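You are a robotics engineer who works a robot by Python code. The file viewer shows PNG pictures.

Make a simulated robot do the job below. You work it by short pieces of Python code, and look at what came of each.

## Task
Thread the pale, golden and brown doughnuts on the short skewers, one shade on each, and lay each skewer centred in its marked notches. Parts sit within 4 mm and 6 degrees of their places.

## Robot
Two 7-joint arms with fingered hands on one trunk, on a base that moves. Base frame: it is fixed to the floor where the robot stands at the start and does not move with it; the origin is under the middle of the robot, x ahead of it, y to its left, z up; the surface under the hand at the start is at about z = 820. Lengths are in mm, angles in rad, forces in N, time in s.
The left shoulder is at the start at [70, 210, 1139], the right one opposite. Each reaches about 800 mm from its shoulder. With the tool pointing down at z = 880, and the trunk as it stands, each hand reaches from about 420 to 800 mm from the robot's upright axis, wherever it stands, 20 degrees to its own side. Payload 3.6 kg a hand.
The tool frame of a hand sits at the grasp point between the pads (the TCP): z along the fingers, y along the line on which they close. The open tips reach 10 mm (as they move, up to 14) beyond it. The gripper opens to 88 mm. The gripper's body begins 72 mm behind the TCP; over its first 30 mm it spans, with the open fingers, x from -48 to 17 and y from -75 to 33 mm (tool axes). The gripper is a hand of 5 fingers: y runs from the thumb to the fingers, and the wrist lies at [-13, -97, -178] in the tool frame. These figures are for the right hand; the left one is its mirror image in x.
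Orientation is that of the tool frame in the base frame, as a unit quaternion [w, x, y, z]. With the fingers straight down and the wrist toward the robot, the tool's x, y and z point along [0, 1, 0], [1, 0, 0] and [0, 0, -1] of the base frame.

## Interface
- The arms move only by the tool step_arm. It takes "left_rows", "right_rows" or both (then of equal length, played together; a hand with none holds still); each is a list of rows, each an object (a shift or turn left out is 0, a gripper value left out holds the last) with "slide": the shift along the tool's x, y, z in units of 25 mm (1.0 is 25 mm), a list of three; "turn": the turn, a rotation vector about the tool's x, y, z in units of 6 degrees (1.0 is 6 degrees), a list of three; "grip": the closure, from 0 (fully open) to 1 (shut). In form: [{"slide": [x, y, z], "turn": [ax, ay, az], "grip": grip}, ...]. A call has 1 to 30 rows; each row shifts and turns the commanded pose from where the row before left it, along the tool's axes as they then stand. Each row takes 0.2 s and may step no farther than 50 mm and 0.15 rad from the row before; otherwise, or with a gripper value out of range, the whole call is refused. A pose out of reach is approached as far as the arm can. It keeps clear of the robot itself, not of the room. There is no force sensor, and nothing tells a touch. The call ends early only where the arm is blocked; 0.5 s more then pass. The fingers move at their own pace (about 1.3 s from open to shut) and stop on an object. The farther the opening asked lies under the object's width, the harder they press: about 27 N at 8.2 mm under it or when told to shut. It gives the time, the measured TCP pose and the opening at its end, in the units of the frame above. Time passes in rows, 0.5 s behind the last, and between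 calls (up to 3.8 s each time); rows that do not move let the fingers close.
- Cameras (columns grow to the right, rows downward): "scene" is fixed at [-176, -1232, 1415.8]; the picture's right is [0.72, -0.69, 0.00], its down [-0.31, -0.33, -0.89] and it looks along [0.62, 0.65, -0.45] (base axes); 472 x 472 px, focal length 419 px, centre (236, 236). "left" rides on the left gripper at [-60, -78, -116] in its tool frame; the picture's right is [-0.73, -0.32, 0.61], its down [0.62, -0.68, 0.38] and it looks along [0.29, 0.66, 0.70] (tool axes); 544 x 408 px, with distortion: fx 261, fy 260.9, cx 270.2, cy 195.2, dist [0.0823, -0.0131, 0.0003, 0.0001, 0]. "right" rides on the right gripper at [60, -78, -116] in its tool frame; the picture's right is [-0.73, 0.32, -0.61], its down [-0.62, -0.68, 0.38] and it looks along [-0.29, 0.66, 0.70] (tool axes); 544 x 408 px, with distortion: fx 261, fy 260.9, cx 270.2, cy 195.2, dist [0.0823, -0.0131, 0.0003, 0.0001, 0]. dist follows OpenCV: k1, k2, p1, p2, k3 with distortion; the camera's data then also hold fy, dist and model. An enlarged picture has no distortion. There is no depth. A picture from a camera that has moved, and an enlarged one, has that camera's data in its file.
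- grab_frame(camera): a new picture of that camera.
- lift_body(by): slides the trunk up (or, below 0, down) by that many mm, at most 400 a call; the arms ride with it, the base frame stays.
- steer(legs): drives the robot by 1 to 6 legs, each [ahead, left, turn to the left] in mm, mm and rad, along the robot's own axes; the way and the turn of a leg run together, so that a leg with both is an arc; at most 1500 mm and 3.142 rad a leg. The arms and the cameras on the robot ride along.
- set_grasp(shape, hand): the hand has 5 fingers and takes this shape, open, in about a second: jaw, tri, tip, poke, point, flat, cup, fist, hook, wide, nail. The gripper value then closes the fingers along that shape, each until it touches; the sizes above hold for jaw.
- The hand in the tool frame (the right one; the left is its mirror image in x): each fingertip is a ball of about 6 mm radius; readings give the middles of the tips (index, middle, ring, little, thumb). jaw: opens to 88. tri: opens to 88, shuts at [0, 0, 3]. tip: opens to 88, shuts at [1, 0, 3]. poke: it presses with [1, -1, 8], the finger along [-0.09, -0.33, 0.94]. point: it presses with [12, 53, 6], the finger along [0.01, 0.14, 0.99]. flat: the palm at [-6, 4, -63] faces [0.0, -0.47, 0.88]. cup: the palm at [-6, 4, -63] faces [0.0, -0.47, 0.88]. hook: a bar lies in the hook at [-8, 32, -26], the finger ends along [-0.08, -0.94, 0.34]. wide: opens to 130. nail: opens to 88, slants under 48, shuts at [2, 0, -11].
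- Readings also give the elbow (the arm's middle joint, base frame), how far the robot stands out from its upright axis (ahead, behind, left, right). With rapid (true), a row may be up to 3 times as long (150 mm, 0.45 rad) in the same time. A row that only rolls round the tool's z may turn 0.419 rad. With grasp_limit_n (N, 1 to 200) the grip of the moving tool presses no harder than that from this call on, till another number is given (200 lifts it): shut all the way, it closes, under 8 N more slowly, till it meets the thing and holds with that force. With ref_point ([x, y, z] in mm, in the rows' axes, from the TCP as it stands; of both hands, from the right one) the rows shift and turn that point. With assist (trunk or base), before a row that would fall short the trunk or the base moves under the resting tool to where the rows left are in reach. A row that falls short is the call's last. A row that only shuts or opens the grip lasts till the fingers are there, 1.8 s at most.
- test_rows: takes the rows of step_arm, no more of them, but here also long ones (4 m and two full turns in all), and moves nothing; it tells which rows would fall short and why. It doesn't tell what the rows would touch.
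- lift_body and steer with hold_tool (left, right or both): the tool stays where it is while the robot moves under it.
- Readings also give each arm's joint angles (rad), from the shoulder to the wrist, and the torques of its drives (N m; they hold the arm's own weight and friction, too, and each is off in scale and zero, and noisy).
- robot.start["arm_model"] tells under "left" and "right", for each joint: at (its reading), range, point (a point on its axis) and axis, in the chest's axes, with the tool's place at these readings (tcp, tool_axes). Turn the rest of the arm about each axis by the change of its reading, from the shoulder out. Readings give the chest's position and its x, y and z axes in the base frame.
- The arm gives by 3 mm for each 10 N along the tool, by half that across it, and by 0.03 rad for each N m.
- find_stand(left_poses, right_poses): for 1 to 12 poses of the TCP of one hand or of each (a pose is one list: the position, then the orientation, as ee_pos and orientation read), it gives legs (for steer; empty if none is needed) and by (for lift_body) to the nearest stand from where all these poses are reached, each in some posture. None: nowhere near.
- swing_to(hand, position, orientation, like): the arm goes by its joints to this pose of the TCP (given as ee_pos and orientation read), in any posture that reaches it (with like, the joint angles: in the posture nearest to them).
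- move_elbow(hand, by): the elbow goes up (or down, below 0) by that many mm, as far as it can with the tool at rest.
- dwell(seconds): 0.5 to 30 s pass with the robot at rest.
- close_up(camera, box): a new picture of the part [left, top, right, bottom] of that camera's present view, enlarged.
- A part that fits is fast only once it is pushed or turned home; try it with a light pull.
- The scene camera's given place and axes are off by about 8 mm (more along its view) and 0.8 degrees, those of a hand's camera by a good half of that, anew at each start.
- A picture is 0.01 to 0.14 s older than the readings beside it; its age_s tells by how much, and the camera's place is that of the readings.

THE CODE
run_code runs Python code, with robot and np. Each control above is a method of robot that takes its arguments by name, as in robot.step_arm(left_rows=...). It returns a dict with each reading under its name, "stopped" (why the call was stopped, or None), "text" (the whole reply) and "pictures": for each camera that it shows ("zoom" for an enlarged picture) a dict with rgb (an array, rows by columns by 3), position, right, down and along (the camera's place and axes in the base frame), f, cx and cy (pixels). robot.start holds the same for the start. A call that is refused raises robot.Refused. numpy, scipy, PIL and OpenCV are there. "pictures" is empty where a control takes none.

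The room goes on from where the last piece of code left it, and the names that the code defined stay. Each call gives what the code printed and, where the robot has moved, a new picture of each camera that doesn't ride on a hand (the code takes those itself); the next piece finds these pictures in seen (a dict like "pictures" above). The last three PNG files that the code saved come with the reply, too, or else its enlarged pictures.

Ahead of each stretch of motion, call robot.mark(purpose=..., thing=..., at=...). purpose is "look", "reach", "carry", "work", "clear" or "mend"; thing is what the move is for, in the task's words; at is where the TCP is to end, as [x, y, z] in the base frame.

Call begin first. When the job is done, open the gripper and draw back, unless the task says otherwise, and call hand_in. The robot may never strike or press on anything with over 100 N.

Request:
begin()

```text
The code runs in /workdir/runs/start0.
time_s: 0.0
left_ee_pos: [469.4, 2.9, 1134.2]
left_orientation: [-0.001, 0.707, 0.707, 0.0]
left_opening: 87.5
left_shape: jaw
left_fingertips: [[-5.1, 48.3, 2.1], [8.1, 50.3, 2.9], [23.5, 49.7, 0.4], [36.2, 48.0, -16.9], [0.5, -49.7, 1.1]]
left_joint angles: [2.244, 0.391, -1.744, 1.89, 1.545, -1.41, 1.499]
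left_joint torques: [11.65, 0.38, 5.57, -3.3, -0.49, 0.08, -0.04]
left_elbow: [301.7, 303.3, 1318.7]
right_ee_pos: [343.1, -390.8, 1078.0]
right_orientation: [0.0, 0.707, 0.707, 0.0]
right_opening: 87.6
right_shape: jaw
right_fingertips: [[5.3, 48.7, 2.4], [-8.7, 49.8, 2.6], [-22.5, 50.1, 0.3], [-35.5, 48.2, -16.3], [0.7, -49.6, 1.3]]
right_joint angles: [0.684, 2.347, -0.621, 2.351, 1.932, -0.698, 0.335]
right_joint torques: [0.75, 7.0, 4.76, -2.89, -0.13, 0.47, 0.07]
right_elbow: [-38.1, -439.1, 1310.5]
trunk travel left (down, up): [-675.0, 265.0]
robot x, y, heading: [-0.1, -0.4, 0.001]
stands out: [534.0, 267.0, 360.0, 514.0]
chest position: [0.7, 0.3, 1139.2]
chest axes: [[1.0, 0.0, -0.0008], [0.0, 1.0, 0.0006], [0.0008, -0.0006, 1.0]]
at 0 s; pictures: scene
```

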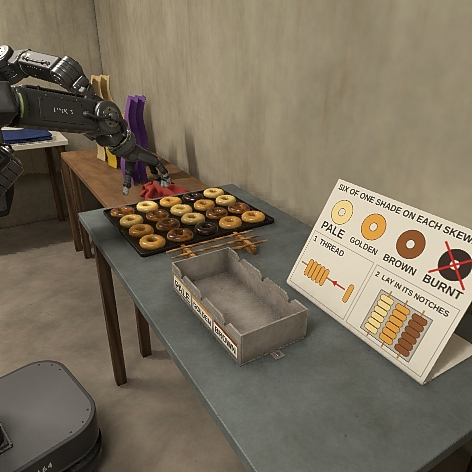

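```python
import numpy as np
from PIL import Image
print(robot.start.keys())
print(robot.start['arm_model'])
def save(p,name):
    Image.fromarray(np.asarray(p['rgb']).astype(np.uint8)).save(name)
def info(p):
    return {k:(np.round(v,4).tolist() if not isinstance(v,str) and v is not None else v) for k,v in p.items() if k!='rgb'}
r=robot.close_up(camera='scene',box=[280,170,472,390]); p=r['pictures']['zoom']; save(p,'a.png'); print(info(p), p['rgb'].shape)
r=robot.close_up(camera='scene',box=[95,150,285,290]); p=r['pictures']['zoom']; save(p,'b.png'); print(info(p), p['rgb'].shape)
r=robot.close_up(camera='scene',box=[160,225,320,385]); p=r['pictures']['zoom']; save(p,'c.png'); print(info(p), p['rgb'].shape)
```

```text
dict_keys(['stopped', 'text', 'time_s', 'left_ee_pos', 'left_orientation', 'left_opening', 'left_shape', 'left_fingertips', 'left_joint angles', 'left_joint torques', 'left_elbow', 'right_ee_pos', 'right_orientation', 'right_opening', 'right_shape', 'right_fingertips', 'right_joint angles', 'right_joint torques', 'right_elbow', 'trunk travel left (down, up)', 'robot x, y, heading', 'stands out', 'chest position', 'chest axes', 'pictures', 'arm_model'])
{'left': {'at': [2.2438, 0.39148, -1.74289, 1.88932, 1.54392, -1.41005, 1.49941], 'range': [[-1.15192, 2.96706], [-0.40143, 2.56563], [-2.56563, 2.56563], [0.03491, 2.51327], [-2.86234, 2.86234], [-1.41372, 1.41372], [-3.00197, 3.00197]], 'point': [[69.1, 143.0, -0.8], [69.1, 210.9, -0.8], [135.6, 246.1, 52.2], [302.4, 301.6, 179.0], [340.4, 212.1, 188.0], [370.9, 17.1, 171.2], [404.0, 17.1, 127.3]], 'axis': [[0.0, -1.0, 0.0006], [-0.6239, 0.0004, 0.7815], [-0.7224, -0.3819, -0.5765], [0.5637, 0.1578, -0.8108], [-0.1542, 0.9844, 0.0844], [-0.796, -0.0731, -0.6008], [-0.6024, -0.0002, 0.7982]], 'slides': [False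, False, False, False, False, False, False], 'tcp': [467.9, 4.5, -6.5], 'tool_axes': [[-0.0016, 1.0, -0.0009], [1.0, 0.0016, 0.0008], [0.0008, -0.0009, -1.0]]}, 'right': {'at': [0.68434, 2.34712, -0.62221, 2.35131, 1.93156, -0.69883, 0.3358], 'range': [[-1.15192, 2.96706], [-0.40143, 2.56563], [-2.56563, 2.56563], [0.03491, 2.51327], [-2.86234, 2.86234], [-1.41372, 1.41372], [-3.00197, 3.00197]], 'point': [[69.1, -141.7, -0.6], [69.1, -209.7, -0.6], [28.3, -275.3, 49.4], [-40.9, -440.3, 171.5], [56.3, -443.7, 163.9], [243.7, -401.8, 115.3], [276.8, -401.8, 71.4]], 'axis': [[0.0, -1.0, 0.0006], [-0.7743, -0.0004, -0.6328], [-0.4433, -0.7132, 0.5429], [0.0844, 0.5698, 0.8175], [0.946, 0.2118, -0.2453], [0.263, -0.944, 0.1991], [0.6024, -0.0005, -0.7982]], 'slides': [False, False, False, False, False, False, False], 'tcp': [340.7, -389.3, -62.5], 'tool_axes': [[0.0, 1.0, -0.0006], [1.0, 0.0, 0.0007], [0.0007, -0.0006, -1.0]]}}
{'position': [-176.0, -1232.0, 1415.8], 'right': [0.7232, -0.6907, 0.0], 'down': [-0.3122, -0.3269, -0.892], 'along': [0.6161, 0.6451, -0.452], 'f': 898.0, 'cx': -34.3, 'cy': 141.6, 'age_s': 0.042} (472, 472, 3)
{'position': [-176.0, -1232.0, 1415.8], 'right': [0.7232, -0.6907, 0.0], 'down': [-0.3122, -0.3269, -0.892], 'along': [0.6161, 0.6451, -0.452], 'f': 1039.8, 'cx': 350.3, 'cy': 275.7, 'age_s': 0.042} (472, 472, 3)
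{'position': [-176.0, -1232.0, 1415.8], 'right': [0.7232, -0.6907, 0.0], 'down': [-0.3122, -0.3269, -0.892], 'along': [0.6161, 0.6451, -0.452], 'f': 1234.8, 'cx': 224.2, 'cy': 32.4, 'age_s': 0.042} (472, 472, 3)
at 0 s; pictures: a.png, b.png, c.png
```

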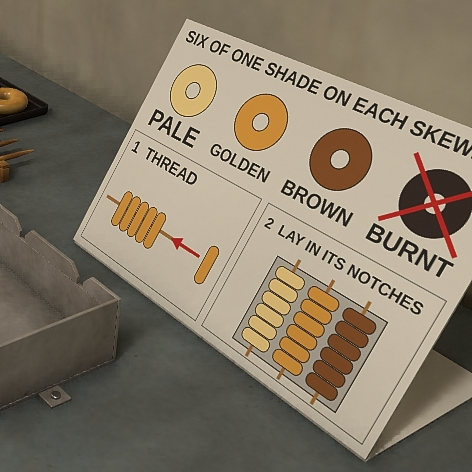

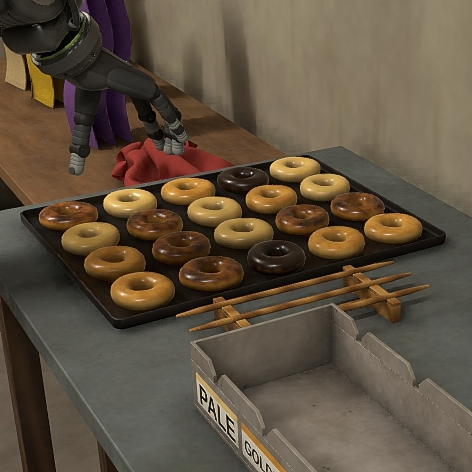

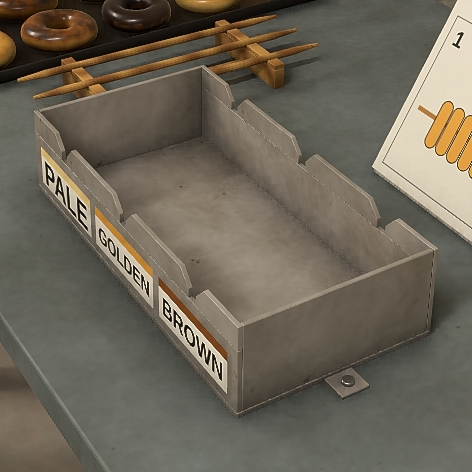

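```python
P={}
for c in ['left','right']:
    r=robot.grab_frame(camera=c); p=r['pictures'][c]; P[c+'0']=p; save(p,c+'.png'); print(info(p), p['rgb'].shape)
r=robot.close_up(camera='scene',box=[165,215,275,285]); p=r['pictures']['zoom']; P['rack0']=p; save(p,'c.png'); print(info(p), p['rgb'].shape)
print(r['text'])
```

```text
{'position': [390.8, -54.8, 1251.4], 'right': [-0.3215, -0.726, -0.608], 'down': [-0.6826, 0.6226, -0.3826], 'along': [0.6563, 0.292, -0.6957], 'f': 261.0, 'cx': 270.2, 'cy': 195.2, 'fy': 260.9, 'dist': [0.0823, -0.0131, 0.0003, 0.0001, 0.0], 'model': 'radial', 'age_s': 0.038} (408, 544, 3)
{'position': [263.9, -331.2, 1193.5], 'right': [0.3235, -0.7257, 0.6073], 'down': [-0.6809, -0.6241, -0.3831], 'along': [0.6571, -0.2896, -0.696], 'f': 261.0, 'cx': 270.2, 'cy': 195.2, 'fy': 260.9, 'dist': [0.0823, -0.0131, 0.0003, 0.0001, 0.0], 'model': 'radial', 'age_s': 0.025} (408, 544, 3)
{'position': [-176.0, -1232.0, 1415.8], 'right': [0.7232, -0.6907, 0.0], 'down': [-0.3122, -0.3269, -0.892], 'along': [0.6161, 0.6451, -0.452], 'f': 1796.1, 'cx': 304.7, 'cy': 175.9, 'age_s': 0.042} (472, 472, 3)
4.29 times; it has an f, cx and cy of its own
at 0 s; pictures: left.png, right.png, c.png
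```

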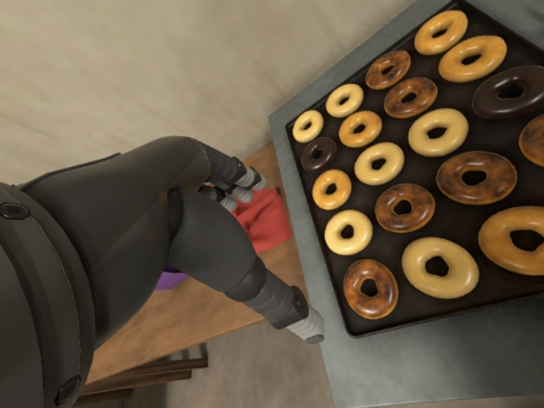

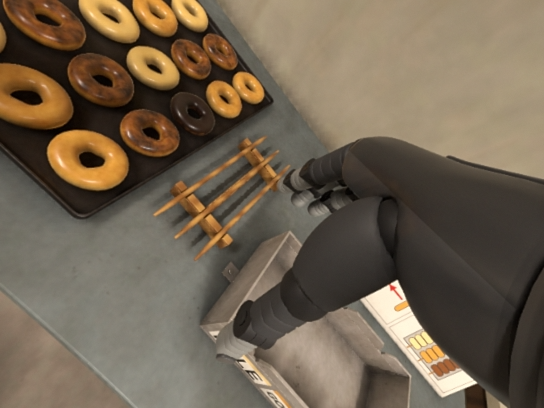

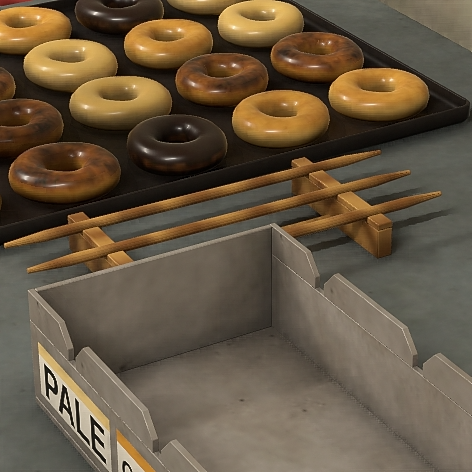

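```python
import cv2
from scipy.spatial.transform import Rotation as Rot
def zoom(cam,box,name=None):
    r=robot.close_up(camera=cam,box=[int(b) for b in box]); p=r['pictures']['zoom']
    if name: save(p,name+'.png'); P[name]=p
    return p
def ray(p,u,v):
    fx=p['f']; fy=p.get('fy',fx)
    if p.get('dist') is not None and np.any(np.array(p['dist'])!=0):
        K=np.array([[fx,0,p['cx']],[0,fy,p['cy']],[0,0,1.]])
        x,y=cv2.undistortPoints(np.array([[[u,v]]],float),K,np.array(p['dist'],float))[0,0]
    else:
        x=(u-p['cx'])/fx; y=(v-p['cy'])/fy
    d=x*np.array(p['right'])+y*np.array(p['down'])+np.array(p['along'])
    return np.array(p['position'],float), d/np.linalg.norm(d)
def onz(p,u,v,z):
    o,d=ray(p,u,v); return o+d*(z-o[2])/d[2]
def proj(p,X):
    X=np.atleast_2d(np.array(X,float))-np.array(p['position'])
    c=np.stack([X@np.array(p['right']),X@np.array(p['down']),X@np.array(p['along'])],1)
    x=c[:,0]/c[:,2]; y=c[:,1]/c[:,2]
    if p.get('dist') is not None:
        k1,k2,p1,p2,k3=p['dist']; r2=x*x+y*y; s=1+k1*r2+k2*r2*r2+k3*r2**3
        x,y=x*s+2*p1*x*y+p2*(r2+2*x*x), y*s+p1*(r2+2*y*y)+2*p2*x*y
    return np.stack([x*p['f']+p['cx'],y*p.get('fy',p['f'])+p['cy']],1)
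def tri(obs):
    A=np.zeros((3,3)); b=np.zeros(3)
    rs=[ray(*o) for o in obs]
    for o,d in rs:
        M=np.eye(3)-np.outer(d,d); A+=M; b+=M@o
    X=np.linalg.solve(A,b)
    return X,[float(np.linalg.norm((np.eye(3)-np.outer(d,d))@(X-o))) for o,d in rs]
p=zoom('right',[140,120,310,280],'r_rack'); print(info(p),p['rgb'].shape)
p=zoom('right',[180,220,430,408],'r_box'); print(info(p),p['rgb'].shape)
p=zoom('right',[0,0,290,220],'r_tray'); print(info(p),p['rgb'].shape)
```

```text
{'position': [263.9, -331.2, 1193.5], 'right': [0.3235, -0.7257, 0.6073], 'down': [-0.6809, -0.6241, -0.3831], 'along': [0.6571, -0.2896, -0.696], 'f': 674.3, 'cx': 385.7, 'cy': 192.6, 'age_s': 0.025} (410, 544, 3)
{'position': [263.9, -331.2, 1193.5], 'right': [0.3235, -0.7257, 0.6073], 'down': [-0.6809, -0.6241, -0.3831], 'along': [0.6571, -0.2896, -0.696], 'f': 580.2, 'cx': 198.5, 'cy': -46.3, 'age_s': 0.025} (410, 544, 3)
{'position': [263.9, -331.2, 1193.5], 'right': [0.3235, -0.7257, 0.6073], 'down': [-0.6809, -0.6241, -0.3831], 'along': [0.6571, -0.2896, -0.696], 'f': 502.6, 'cx': 496.9, 'cy': 361.8, 'age_s': 0.025} (410, 544, 3)
at 0 s; pictures: r_rack.png, r_box.png, r_tray.png
```

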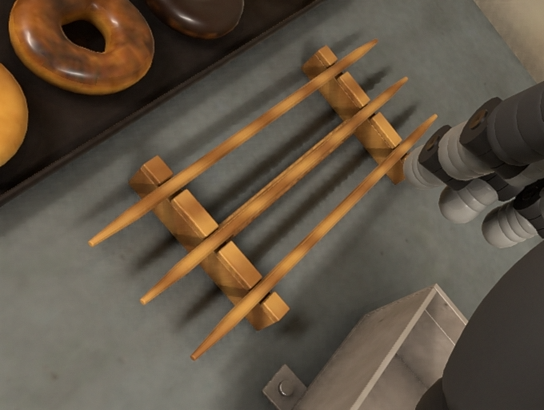

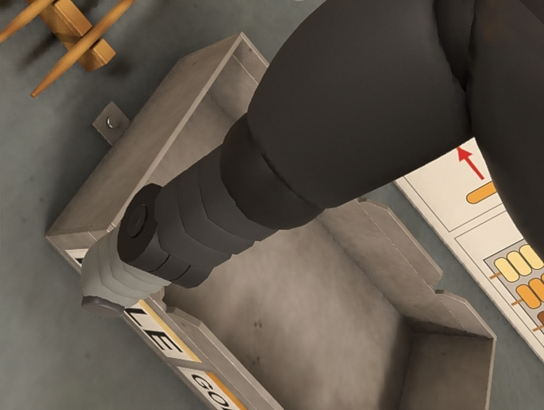

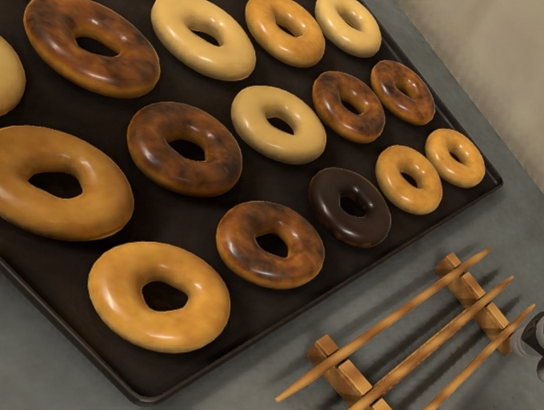

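```python
s=P['rack0']; rr=P['r_rack']
pairs={'s1n':((5,245),(91,244)),'s2n':((27,270),(142,302)),'s1f':((381,152),(376,42)),'s2f':((411,172),(407,79)),'s3f':((440,193),(436,117)),'boxFL':((273,224),(436,285))}
for k,(a,b) in pairs.items():
    print(k,*[np.round(x,1) for x in tri([(s,*a),(rr,*b)])])
print('boxNL',tri([(s,29,290),(P['r_box'],46,236)]))
def topview(p,z,xr,yr,sc=1.5):
    xs=np.arange(xr[1],xr[0],-1/sc); ys=np.arange(yr[1],yr[0],-1/sc)
    Xg,Yg=np.meshgrid(xs,ys,indexing='ij')
    pts=np.stack([Xg.ravel(),Yg.ravel(),np.full(Xg.size,z)],1)
    uv=proj(p,pts).reshape(Xg.shape+(2,)).astype(np.float32)
    dep=((pts-np.array(p['position']))@np.array(p['along'])).reshape(Xg.shape)
    uv[dep<20]=-10
    im=cv2.remap(np.asarray(p['rgb']).astype(np.uint8),uv[...,0],uv[...,1],cv2.INTER_CUBIC)
    return im
def grid(im,xr,yr,sc,step=50):
    im=im.copy()
    for x in np.arange(np.ceil(xr[0]/step)*step,xr[1],step):
        v=int(round((xr[1]-x)*sc)); cv2.line(im,(0,v),(im.shape[1],v),(0,255,255),1); cv2.putText(im,str(int(x)),(2,v-2),0,0.4,(255,255,255),1)
    for y in np.arange(np.ceil(yr[0]/step)*step,yr[1],step):
        u=int(round((yr[1]-y)*sc)); cv2.line(im,(u,0),(u,im.shape[0]),(0,255,255),1); cv2.putText(im,str(int(y)),(u+2,12),0,0.4,(255,255,255),1)
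    return im
xr=(300,850); yr=(-450,150)
Image.fromarray(grid(topview(P['left0'],845,xr,yr),xr,yr,1.5)).save('a.png')
Image.fromarray(grid(topview(P['right0'],845,xr,yr),xr,yr,1.5)).save('b.png')
ps=zoom('scene',[95,150,285,290]); P['s_tray']=ps
Image.fromarray(grid(topview(ps,845,xr,yr),xr,yr,1.5)).save('c.png')
```

```text
s1n [ 417.9 -334.5  835. ] [13.1 13.1]
s2n [ 407.5 -373.8  836.1] [12.9 12.9]
s1f [ 699.1 -407.3  841. ] [14. 14.]
s2f [ 690.9 -445.7  841.3] [14.1 14.1]
s3f [ 680.3 -483.7  841.8] [13.8 13.8]
boxFL [ 499.3 -507.9  892. ] [13. 13.]
boxNL (array([ 338.81971012, -455.01948199,  874.54048792]), [1.2793920615792072, 1.2793920615791499])
at 0 s; pictures: a.png, b.png, c.png
```

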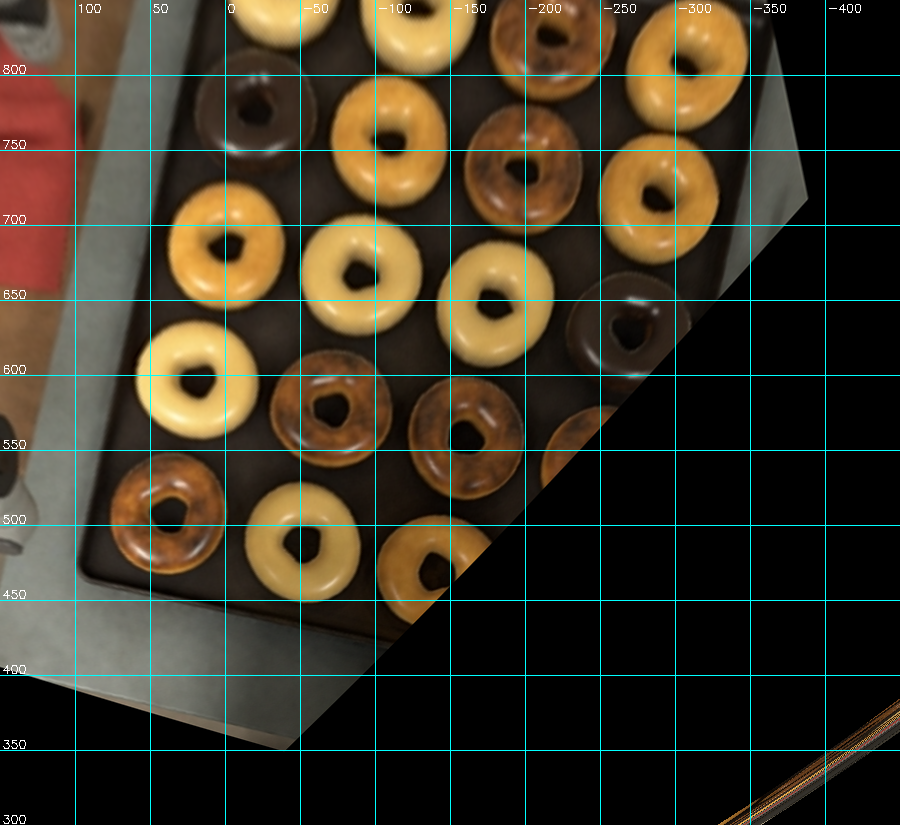

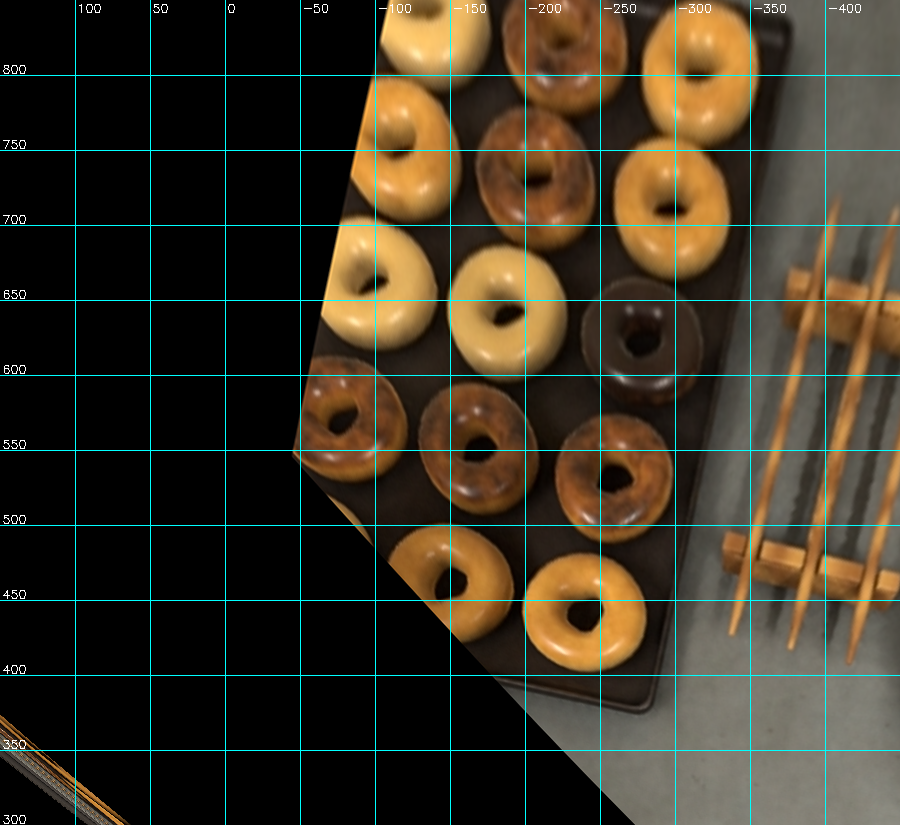

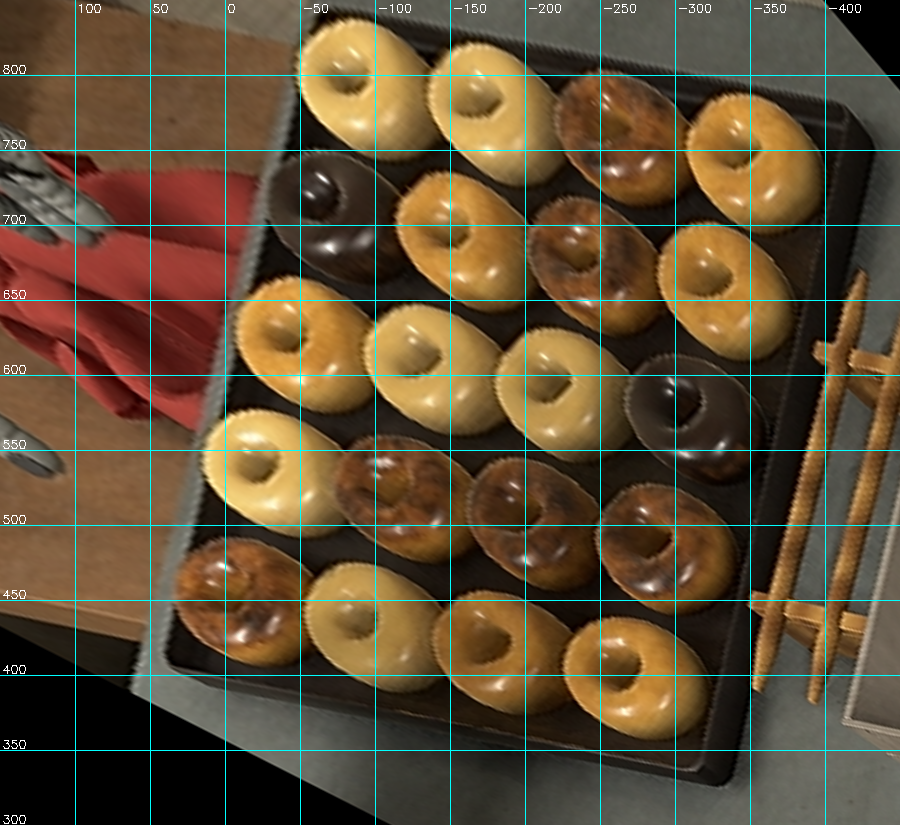

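```python
p=zoom('scene',[165,240,245,320],'s_box1'); 
p=zoom('scene',[195,290,275,370],'s_box2'); 
p=zoom('scene',[235,255,315,335],'s_box3'); 
for k in ['s_box1','s_box2','s_box3']:
    Image.open(k+'.png').resize((944,944),Image.LANCZOS).save(k+'.png')
```

```text
at 0 s; pictures: s_box1.png, s_box2.png, s_box3.png
```

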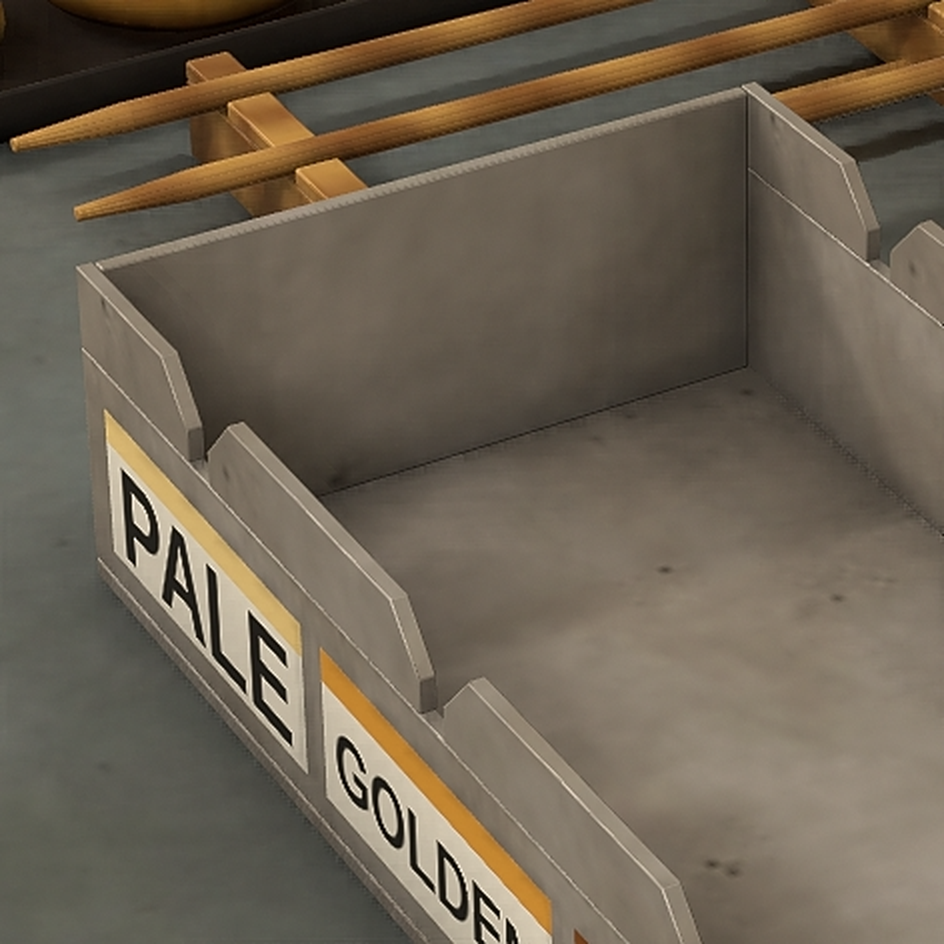

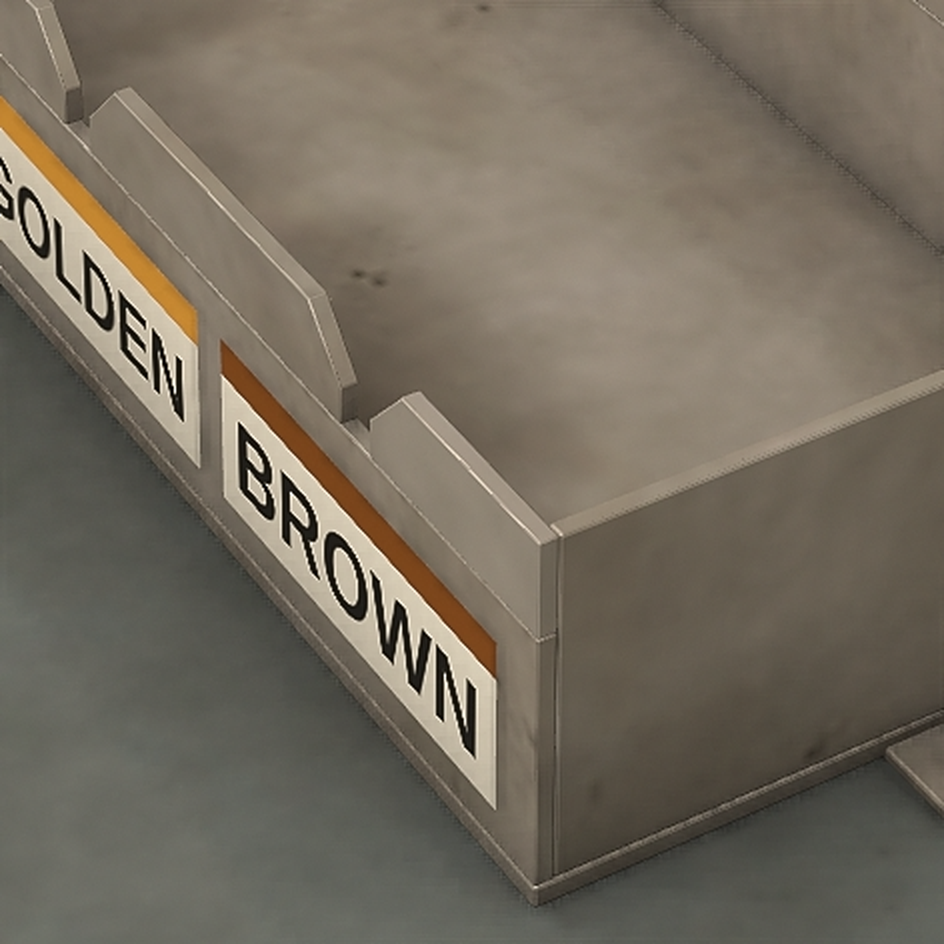

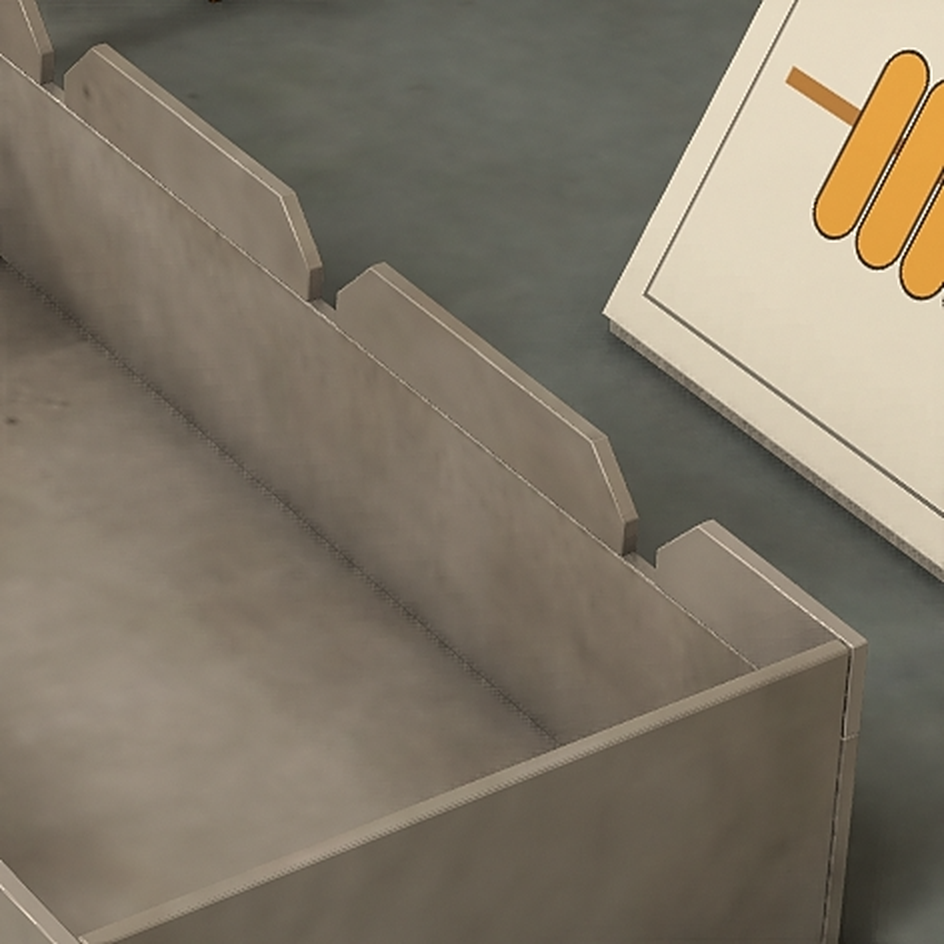

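```python
def zoom2(cam,box,name,k=2):
    p=zoom(cam,box); 
    q=dict(p); im=Image.fromarray(np.asarray(p['rgb']).astype(np.uint8)); im=im.resize((im.width*k,im.height*k),Image.LANCZOS)
    q['rgb']=np.asarray(im); q['f']=p['f']*k; q['cx']=(p['cx']+0.5)*k-0.5; q['cy']=(p['cy']+0.5)*k-0.5
    P[name]=q; im.save(name+'.png'); return q
for k in ['s_box1','s_box2','s_box3']:
    p=P[k]; q=dict(p); q['rgb']=np.asarray(Image.open(k+'.png')); q['f']=p['f']*2; q['cx']=(p['cx']+0.5)*2-0.5; q['cy']=(p['cy']+0.5)*2-0.5; P[k]=q
zoom2('right',[180,220,320,345],'r_box1');
zoom2('right',[290,290,430,408],'r_box2');
zoom2('right',[140,125,305,270],'r_rack2');
```

```text
at 0 s; pictures: r_box1.png, r_box2.png, r_rack2.png
```

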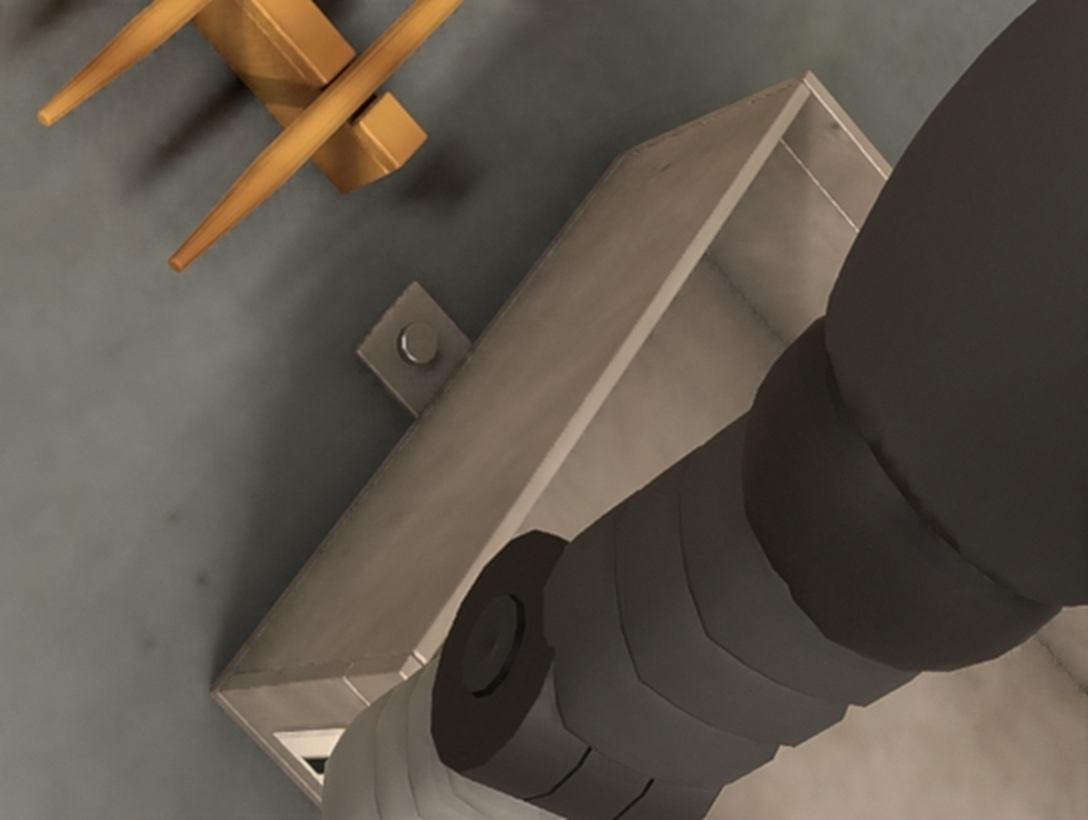

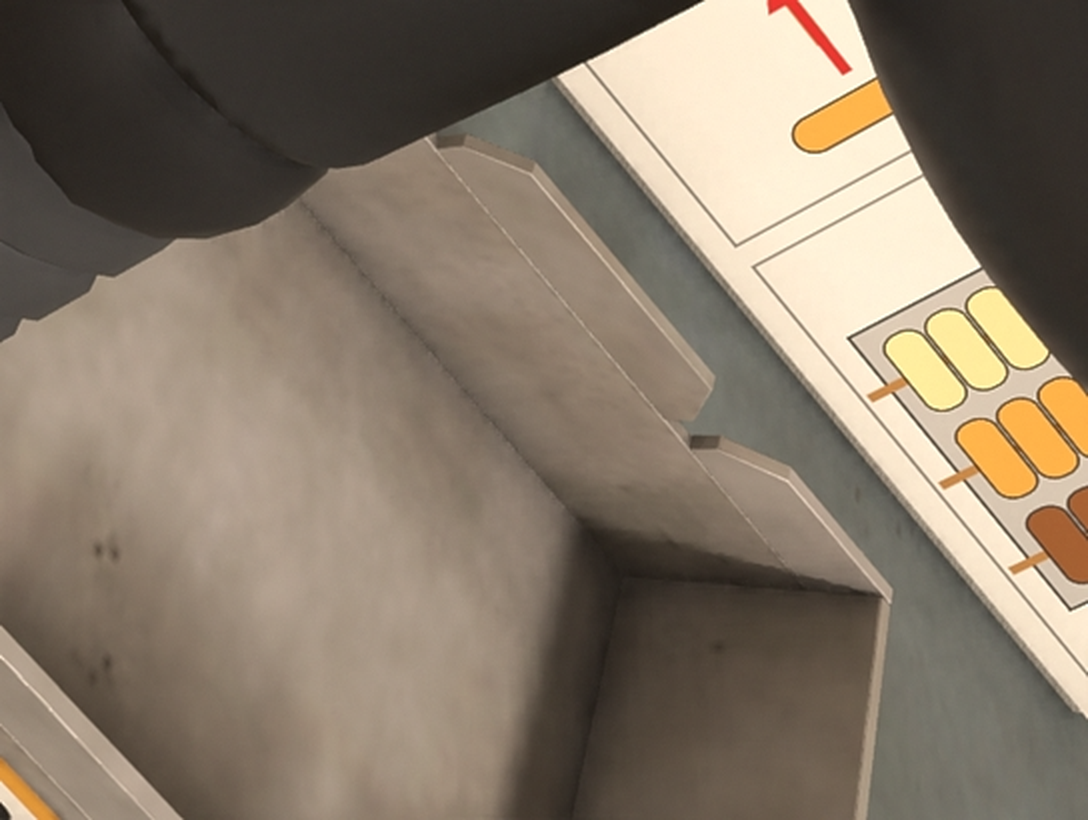

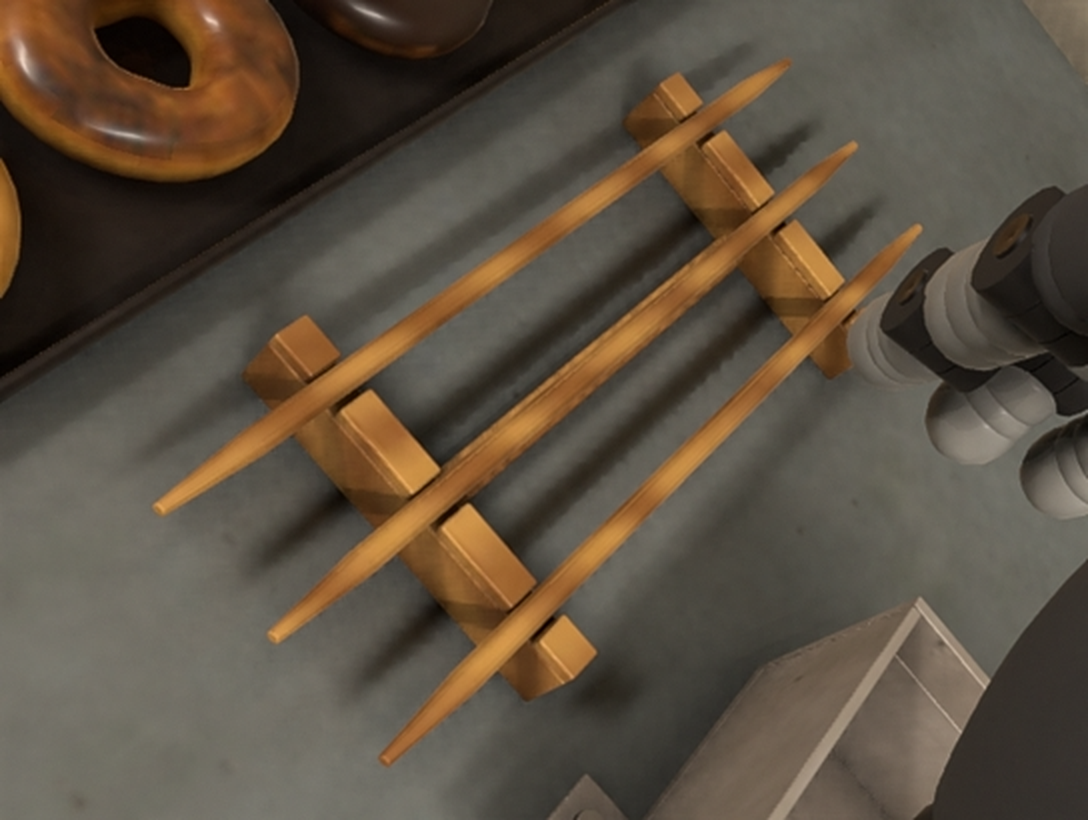

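```python
zoom2('left',[270,0,544,205],'l_tray1');
zoom2('left',[290,150,544,345],'l_tray2');
zoom2('scene',[100,150,280,280],'s_tray2');
```

```text
at 0 s; pictures: l_tray1.png, l_tray2.png, s_tray2.png
```

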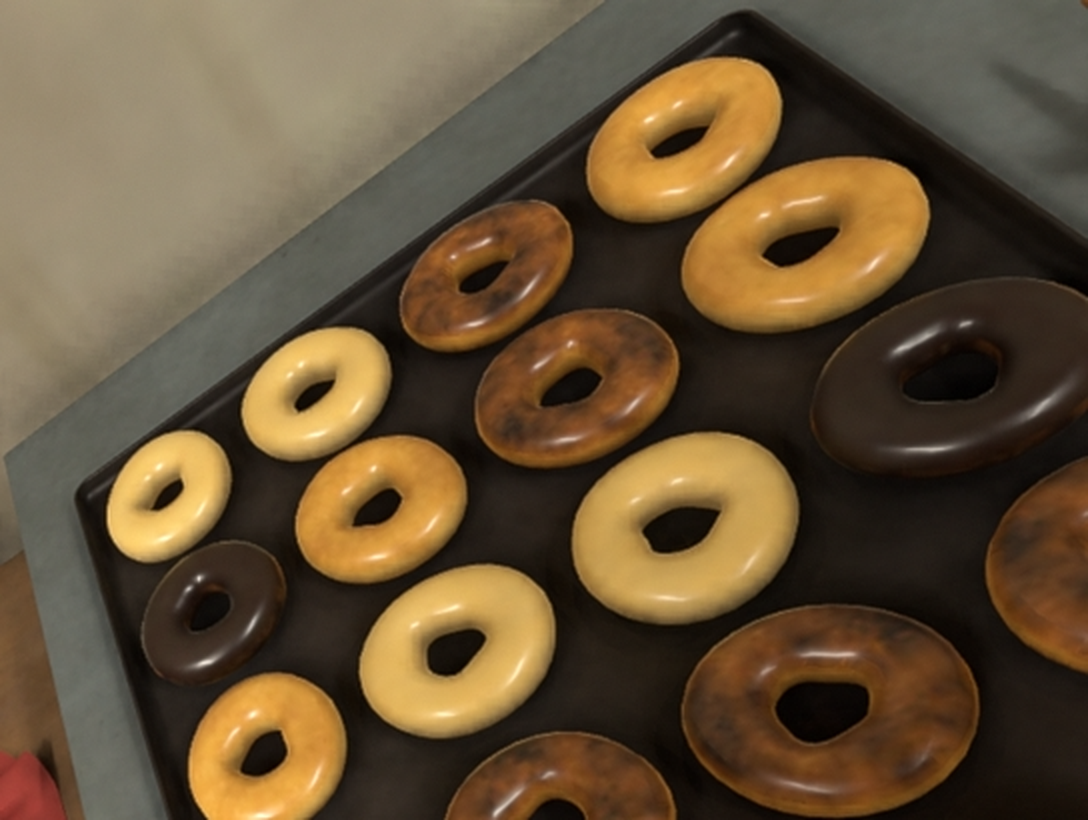

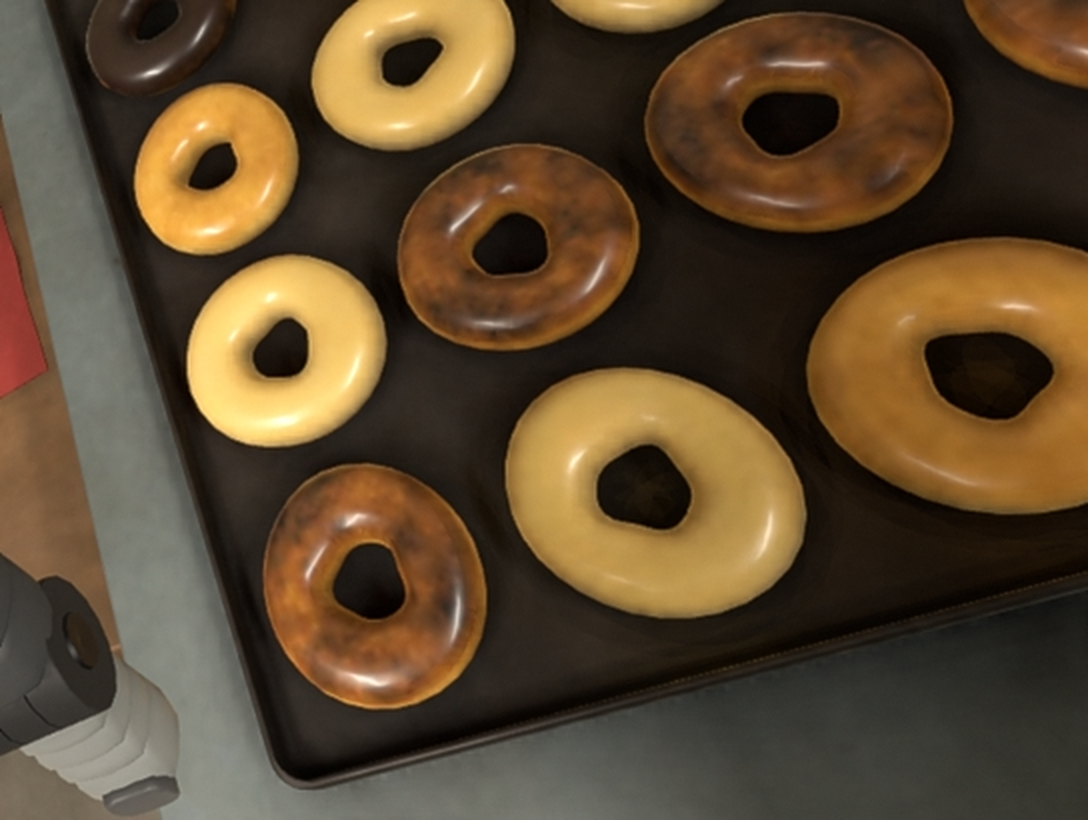

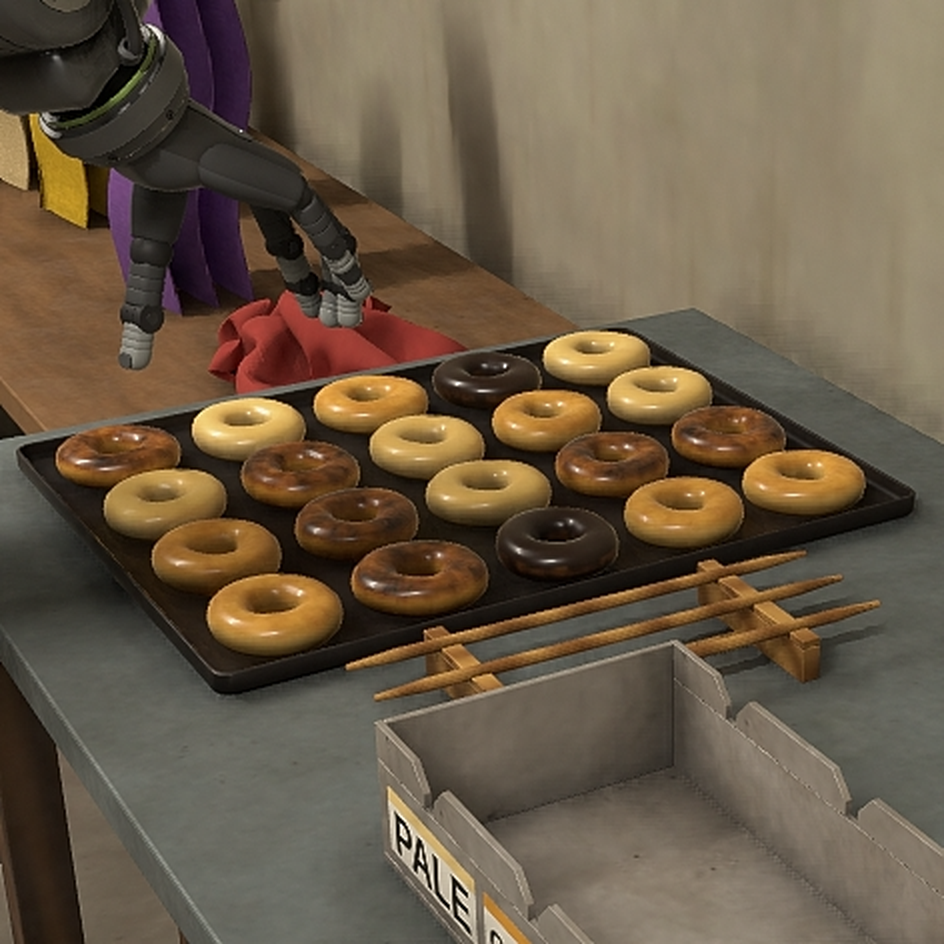

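```python
from scipy.optimize import least_squares
def corr(p,c):
    # c: rot (deg, in camera axes), trans (mm, in camera axes)
    R=np.stack([p['right'],p['down'],p['along']],1).astype(float)
    U,_,Vt=np.linalg.svd(R); R=U@Vt
    R2=R@Rot.from_rotvec(np.radians(c[:3])).as_matrix()
    q=dict(p); q['position']=np.array(p['position'])+R@c[3:6]; q['right'],q['down'],q['along']=R2.T
    return q
camof=lambda n:{'s':'scene','l':'left','r':'right'}[n[0]]
# doughnut centres (rough)
dobs={'s_tray2':{(0,0):(118,455),(0,1):(165,503),(0,2):(216,555),(0,3):(274,614),(1,0):(248,428),(1,1):(301,473),(1,2):(356,523),(1,3):(420,577),(2,0):(370,404),(2,1):(427,446),(2,2):(488,491),(2,3):(557,542),(3,0):(487,379),(3,1):(547,420),(3,2):(612,464),(3,3):(684,512),(4,0):(596,357),(4,1):(659,395),(4,2):(729,436),(4,3):(804,482)},
'l_tray1':{(4,0):(169,496),(4,1):(317,394),(4,2):(487,276),(4,3):(684,140),(3,0):(214,612),(3,1):(381,509),(3,2):(577,388),(3,3):(805,244),(2,1):(457,651),(2,2):(685,528),(1,2):(830,710)},
'l_tray2':{(2,0):(216,169),(1,0):(287,350),(0,0):(375,586),(1,1):(518,247),(0,1):(655,492),(1,2):(799,122)},
'r_tray':{(0,3):(159,297),(1,3):(271,245),(2,3):(350,207),(3,3):(409,180),(4,3):(455,158),(1,2):(185,149),(2,2):(279,125),(3,2):(349,107),(4,2):(403,92)}}
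# box model points in box frame: u along skewer (away), v along the long wall (to the right), z up from table
# params: x0,y0,yaw,z0,W,Lb,H,Hn,t,pitch,slot,mouth
def boxpt(b,u,v,z):
    c,s=np.cos(b[2]),np.sin(b[2]); return np.array([b[0]+c*u+s*v,b[1]+s*u-c*v,b[3]+z])
def boxobs(b):
    W,L,H,Hn,t,pi,sl,mo=b[4:12]; w=W/2; l=L/2
    return [('s_box1',(77,267),(-w,-l,H)),('s_box1',(83,348),(-w,-l,Hn)),('s_box1',(756,84),(w,-l,H)),('s_box1',(748,168),(w-t,-l+t,Hn)),
    ('s_box1',(190,461),(-w,-pi-sl,Hn)),('s_box1',(420,713),(-w,-sl,Hn)),('s_box1',(867,262),(w-t,-pi-sl,Hn)),
    ('s_box1',(230,427),(-w,-pi+mo,H)),('s_box1',(472,682),(-w,mo,H)),('s_box1',(161,353),(-w,-pi-mo,H)),('s_box1',(392,602),(-w,-mo,H)),
    ('s_box2',(541,545),(-w,l,H)),('s_box2',(537,640),(-w,l,Hn)),('s_box2',(536,905),(-w,l,0)),('s_box2',(342,423),(-w,pi-sl,Hn)),('s_box2',(371,455),(-w,pi+sl,Hn)),('s_box2',(405,397),(-w,pi+mo,H)),('s_box2',(309,299),(-w,pi-mo,H)),
    ('s_box3',(867,641),(w,l,H)),('s_box3',(623,555),(w-t,pi-sl,Hn)),('s_box3',(656,583),(w-t,pi+sl,Hn)),('s_box3',(310,299),(w-t,-sl,Hn)),('s_box3',(336,321),(w-t,sl,Hn)),('s_box3',(592,441),(w-t,pi-mo,H)),('s_box3',(697,526),(w-t,pi+mo,H)),('s_box3',(372,267),(w-t,mo,H)),('s_box3',(281,197),(w-t,-mo,H)),('s_box3',(93,48),(w-t,-pi+mo,H)),
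    ('r_box1',(808,71),(w,-l,H)),('r_box1',(212,690),(-w,-l,0)),('r_box1',(343,677),(-w,-l,Hn)),('r_box1',(400,671),(-w,-l,H)),('r_box1',(780,138),(w-t,-l+t,Hn)),
    ('r_box2',(892,597),(w,l,H)),('r_box2',(689,448),(w-t,pi+sl,Hn)),('r_box2',(789,476),(w-t,pi+mo,H)),('r_box2',(708,388),(w-t,pi-mo,H)),('r_box2',(531,174),(w-t,mo,H)),('r_box2',(435,148),(w-t,sl,Hn))]
free={'s1n':[('s_box1',13,144),('r_rack2',159,510)],'s2n':[('s_box1',78,213),('r_rack2',274,636),('r_box1',45,118)],
's1f':[('rack0',381,152),('r_rack2',788,64)],'s2f':[('rack0',411,172),('r_rack2',855,145)],'s3f':[('rack0',440,193.5),('r_rack2',919,229)],'s3n':[('r_rack2',386,760),('r_box1',176,265)],
'tabFL':[('s_tray2',691,308),('l_tray1',4,456)]}
fk=list(free)
keys=[(i,j) for i in range(5) for j in range(4)]
def unpack(x):
    return dict(scene=x[0:6],left=x[6:12],right=x[12:18]),x[18:30],x[30:30+3*len(fk)].reshape(-1,3),x[30+3*len(fk):-2].reshape(-1,2),x[-2],x[-1]
def res(x):
    C,b,F,D,zd,zs=unpack(x); r=[]
    Q={n:corr(P[n],C[camof(n)]) for n in ['s_tray2','l_tray1','l_tray2','r_tray','s_box1','s_box2','s_box3','r_box1','r_box2','r_rack2','rack0']}
    for n,o in dobs.items():
        for k,uv in o.items(): r+=list((proj(Q[n],[*D[keys.index(k)],zd])[0]-uv)/4)
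    for n,uv,pt in boxobs(b): r+=list((proj(Q[n],boxpt(b,*pt))[0]-uv)/2)
    for k,X in zip(fk,F):
        for n,u,v in free[k]: r+=list((proj(Q[n],X)[0]-(u,v))/2)
        r.append((X[2]-(zs if k[0]=='s' else b[3]))/0.5)
    r+=list(C['scene']/[.8,.8,.8,8,8,14])+list(C['left']/[.45,.45,.45,4,4,6])+list(C['right']/[.45,.45,.45,4,4,6])
    r.append((b[3]-820)/5)
    return np.array(r)
x0=np.r_[np.zeros(18),[420,-650,-0.22,820,190,330,80,60,4,100,6,15],np.array([onz(P[free[k][-1][0]],*free[k][-1][1:],845) for k in fk]).ravel(),np.array([[507+90*i-20*j,38-20*i-90*j] for i,j in keys]).ravel(),838,845]
sol=least_squares(res,x0,loss='soft_l1'); C,b,F,D,zd,zs=unpack(sol.x)
np.set_printoptions(suppress=True,precision=2,linewidth=150)
print(C);print('box',b,np.degrees(b[2]));print(dict(zip(fk,F)));print(D.reshape(5,4,2));print(zd,zs,np.sqrt(np.mean(sol.fun**2)),np.abs(sol.fun).max())
cov=np.linalg.inv(sol.jac.T@sol.jac); print(np.sqrt(np.diag(cov))[:33])
Fd=dict(zip(fk,F))
for i in '123': print(np.linalg.norm(Fd['s'+i+'f']-Fd['s'+i+'n']), np.degrees(np.arctan2(*(Fd['s'+i+'f']-Fd['s'+i+'n'])[[1,0]])))
```

```text
{'scene': array([  0.86,  -0.03,  -0.55,   4.26, -15.62,  44.13]), 'left': array([-0.42,  0.02, -0.37,  0.27,  3.35, -3.17]), 'right': array([  1.47,   0.66,  -0.62, -11.95,  -1.66,   2.37])}
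box [ 399.24 -629.54   -0.21  834.28  160.96  315.58   73.68   55.07    3.19  100.46    4.84   15.47] -11.99621011372806
{'s1n': array([ 424.79, -327.85,  858.95]), 's2n': array([ 416.74, -365.09,  858.82]), 's1f': array([ 709.98, -391.87,  858.98]), 's2f': array([ 702.76, -429.53,  858.96]), 's3f': array([ 692.82, -467.37,  858.97]), 's3n': array([ 408.25, -402.33,  858.94]), 'tabFL': array([1006.73,   31.64,  834.24])}
[[[ 496.49   36.55]
  [ 478.06  -52.84]
  [ 459.61 -141.95]
  [ 440.22 -231.5 ]]

 [[ 585.19   17.76]
  [ 567.22  -70.64]
  [ 548.67 -158.88]
  [ 530.31 -248.76]]

 [[ 672.97    0.42]
  [ 655.81  -87.92]
  [ 637.65 -176.6 ]
  [ 620.95 -265.18]]

 [[ 761.19  -18.41]
  [ 743.29 -106.64]
  [ 725.33 -195.2 ]
  [ 708.3  -283.71]]

 [[ 848.74  -36.04]
  [ 831.21 -124.29]
  [ 814.62 -212.84]
  [ 796.75 -301.42]]]
848.7350481709177 858.9358161296099 1.3666750244177162 12.87970211069701
[ 0.08  0.33  0.18  7.07  5.42 17.14  0.46  0.35  0.42  3.68  5.06  4.67  0.18  0.35  0.28  6.31  3.94  4.22  4.04  7.32  0.01  5.48  2.41  4.76
  1.21  0.98  0.34  1.51  0.2   0.29  4.37  4.93  5.04]
292.2927665624289 -12.651481993495207
293.1845185050211 -12.698132031509463
291.9088686984065 -12.873514676716532
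at 0 s; pictures: none, as the robot has not moved
```

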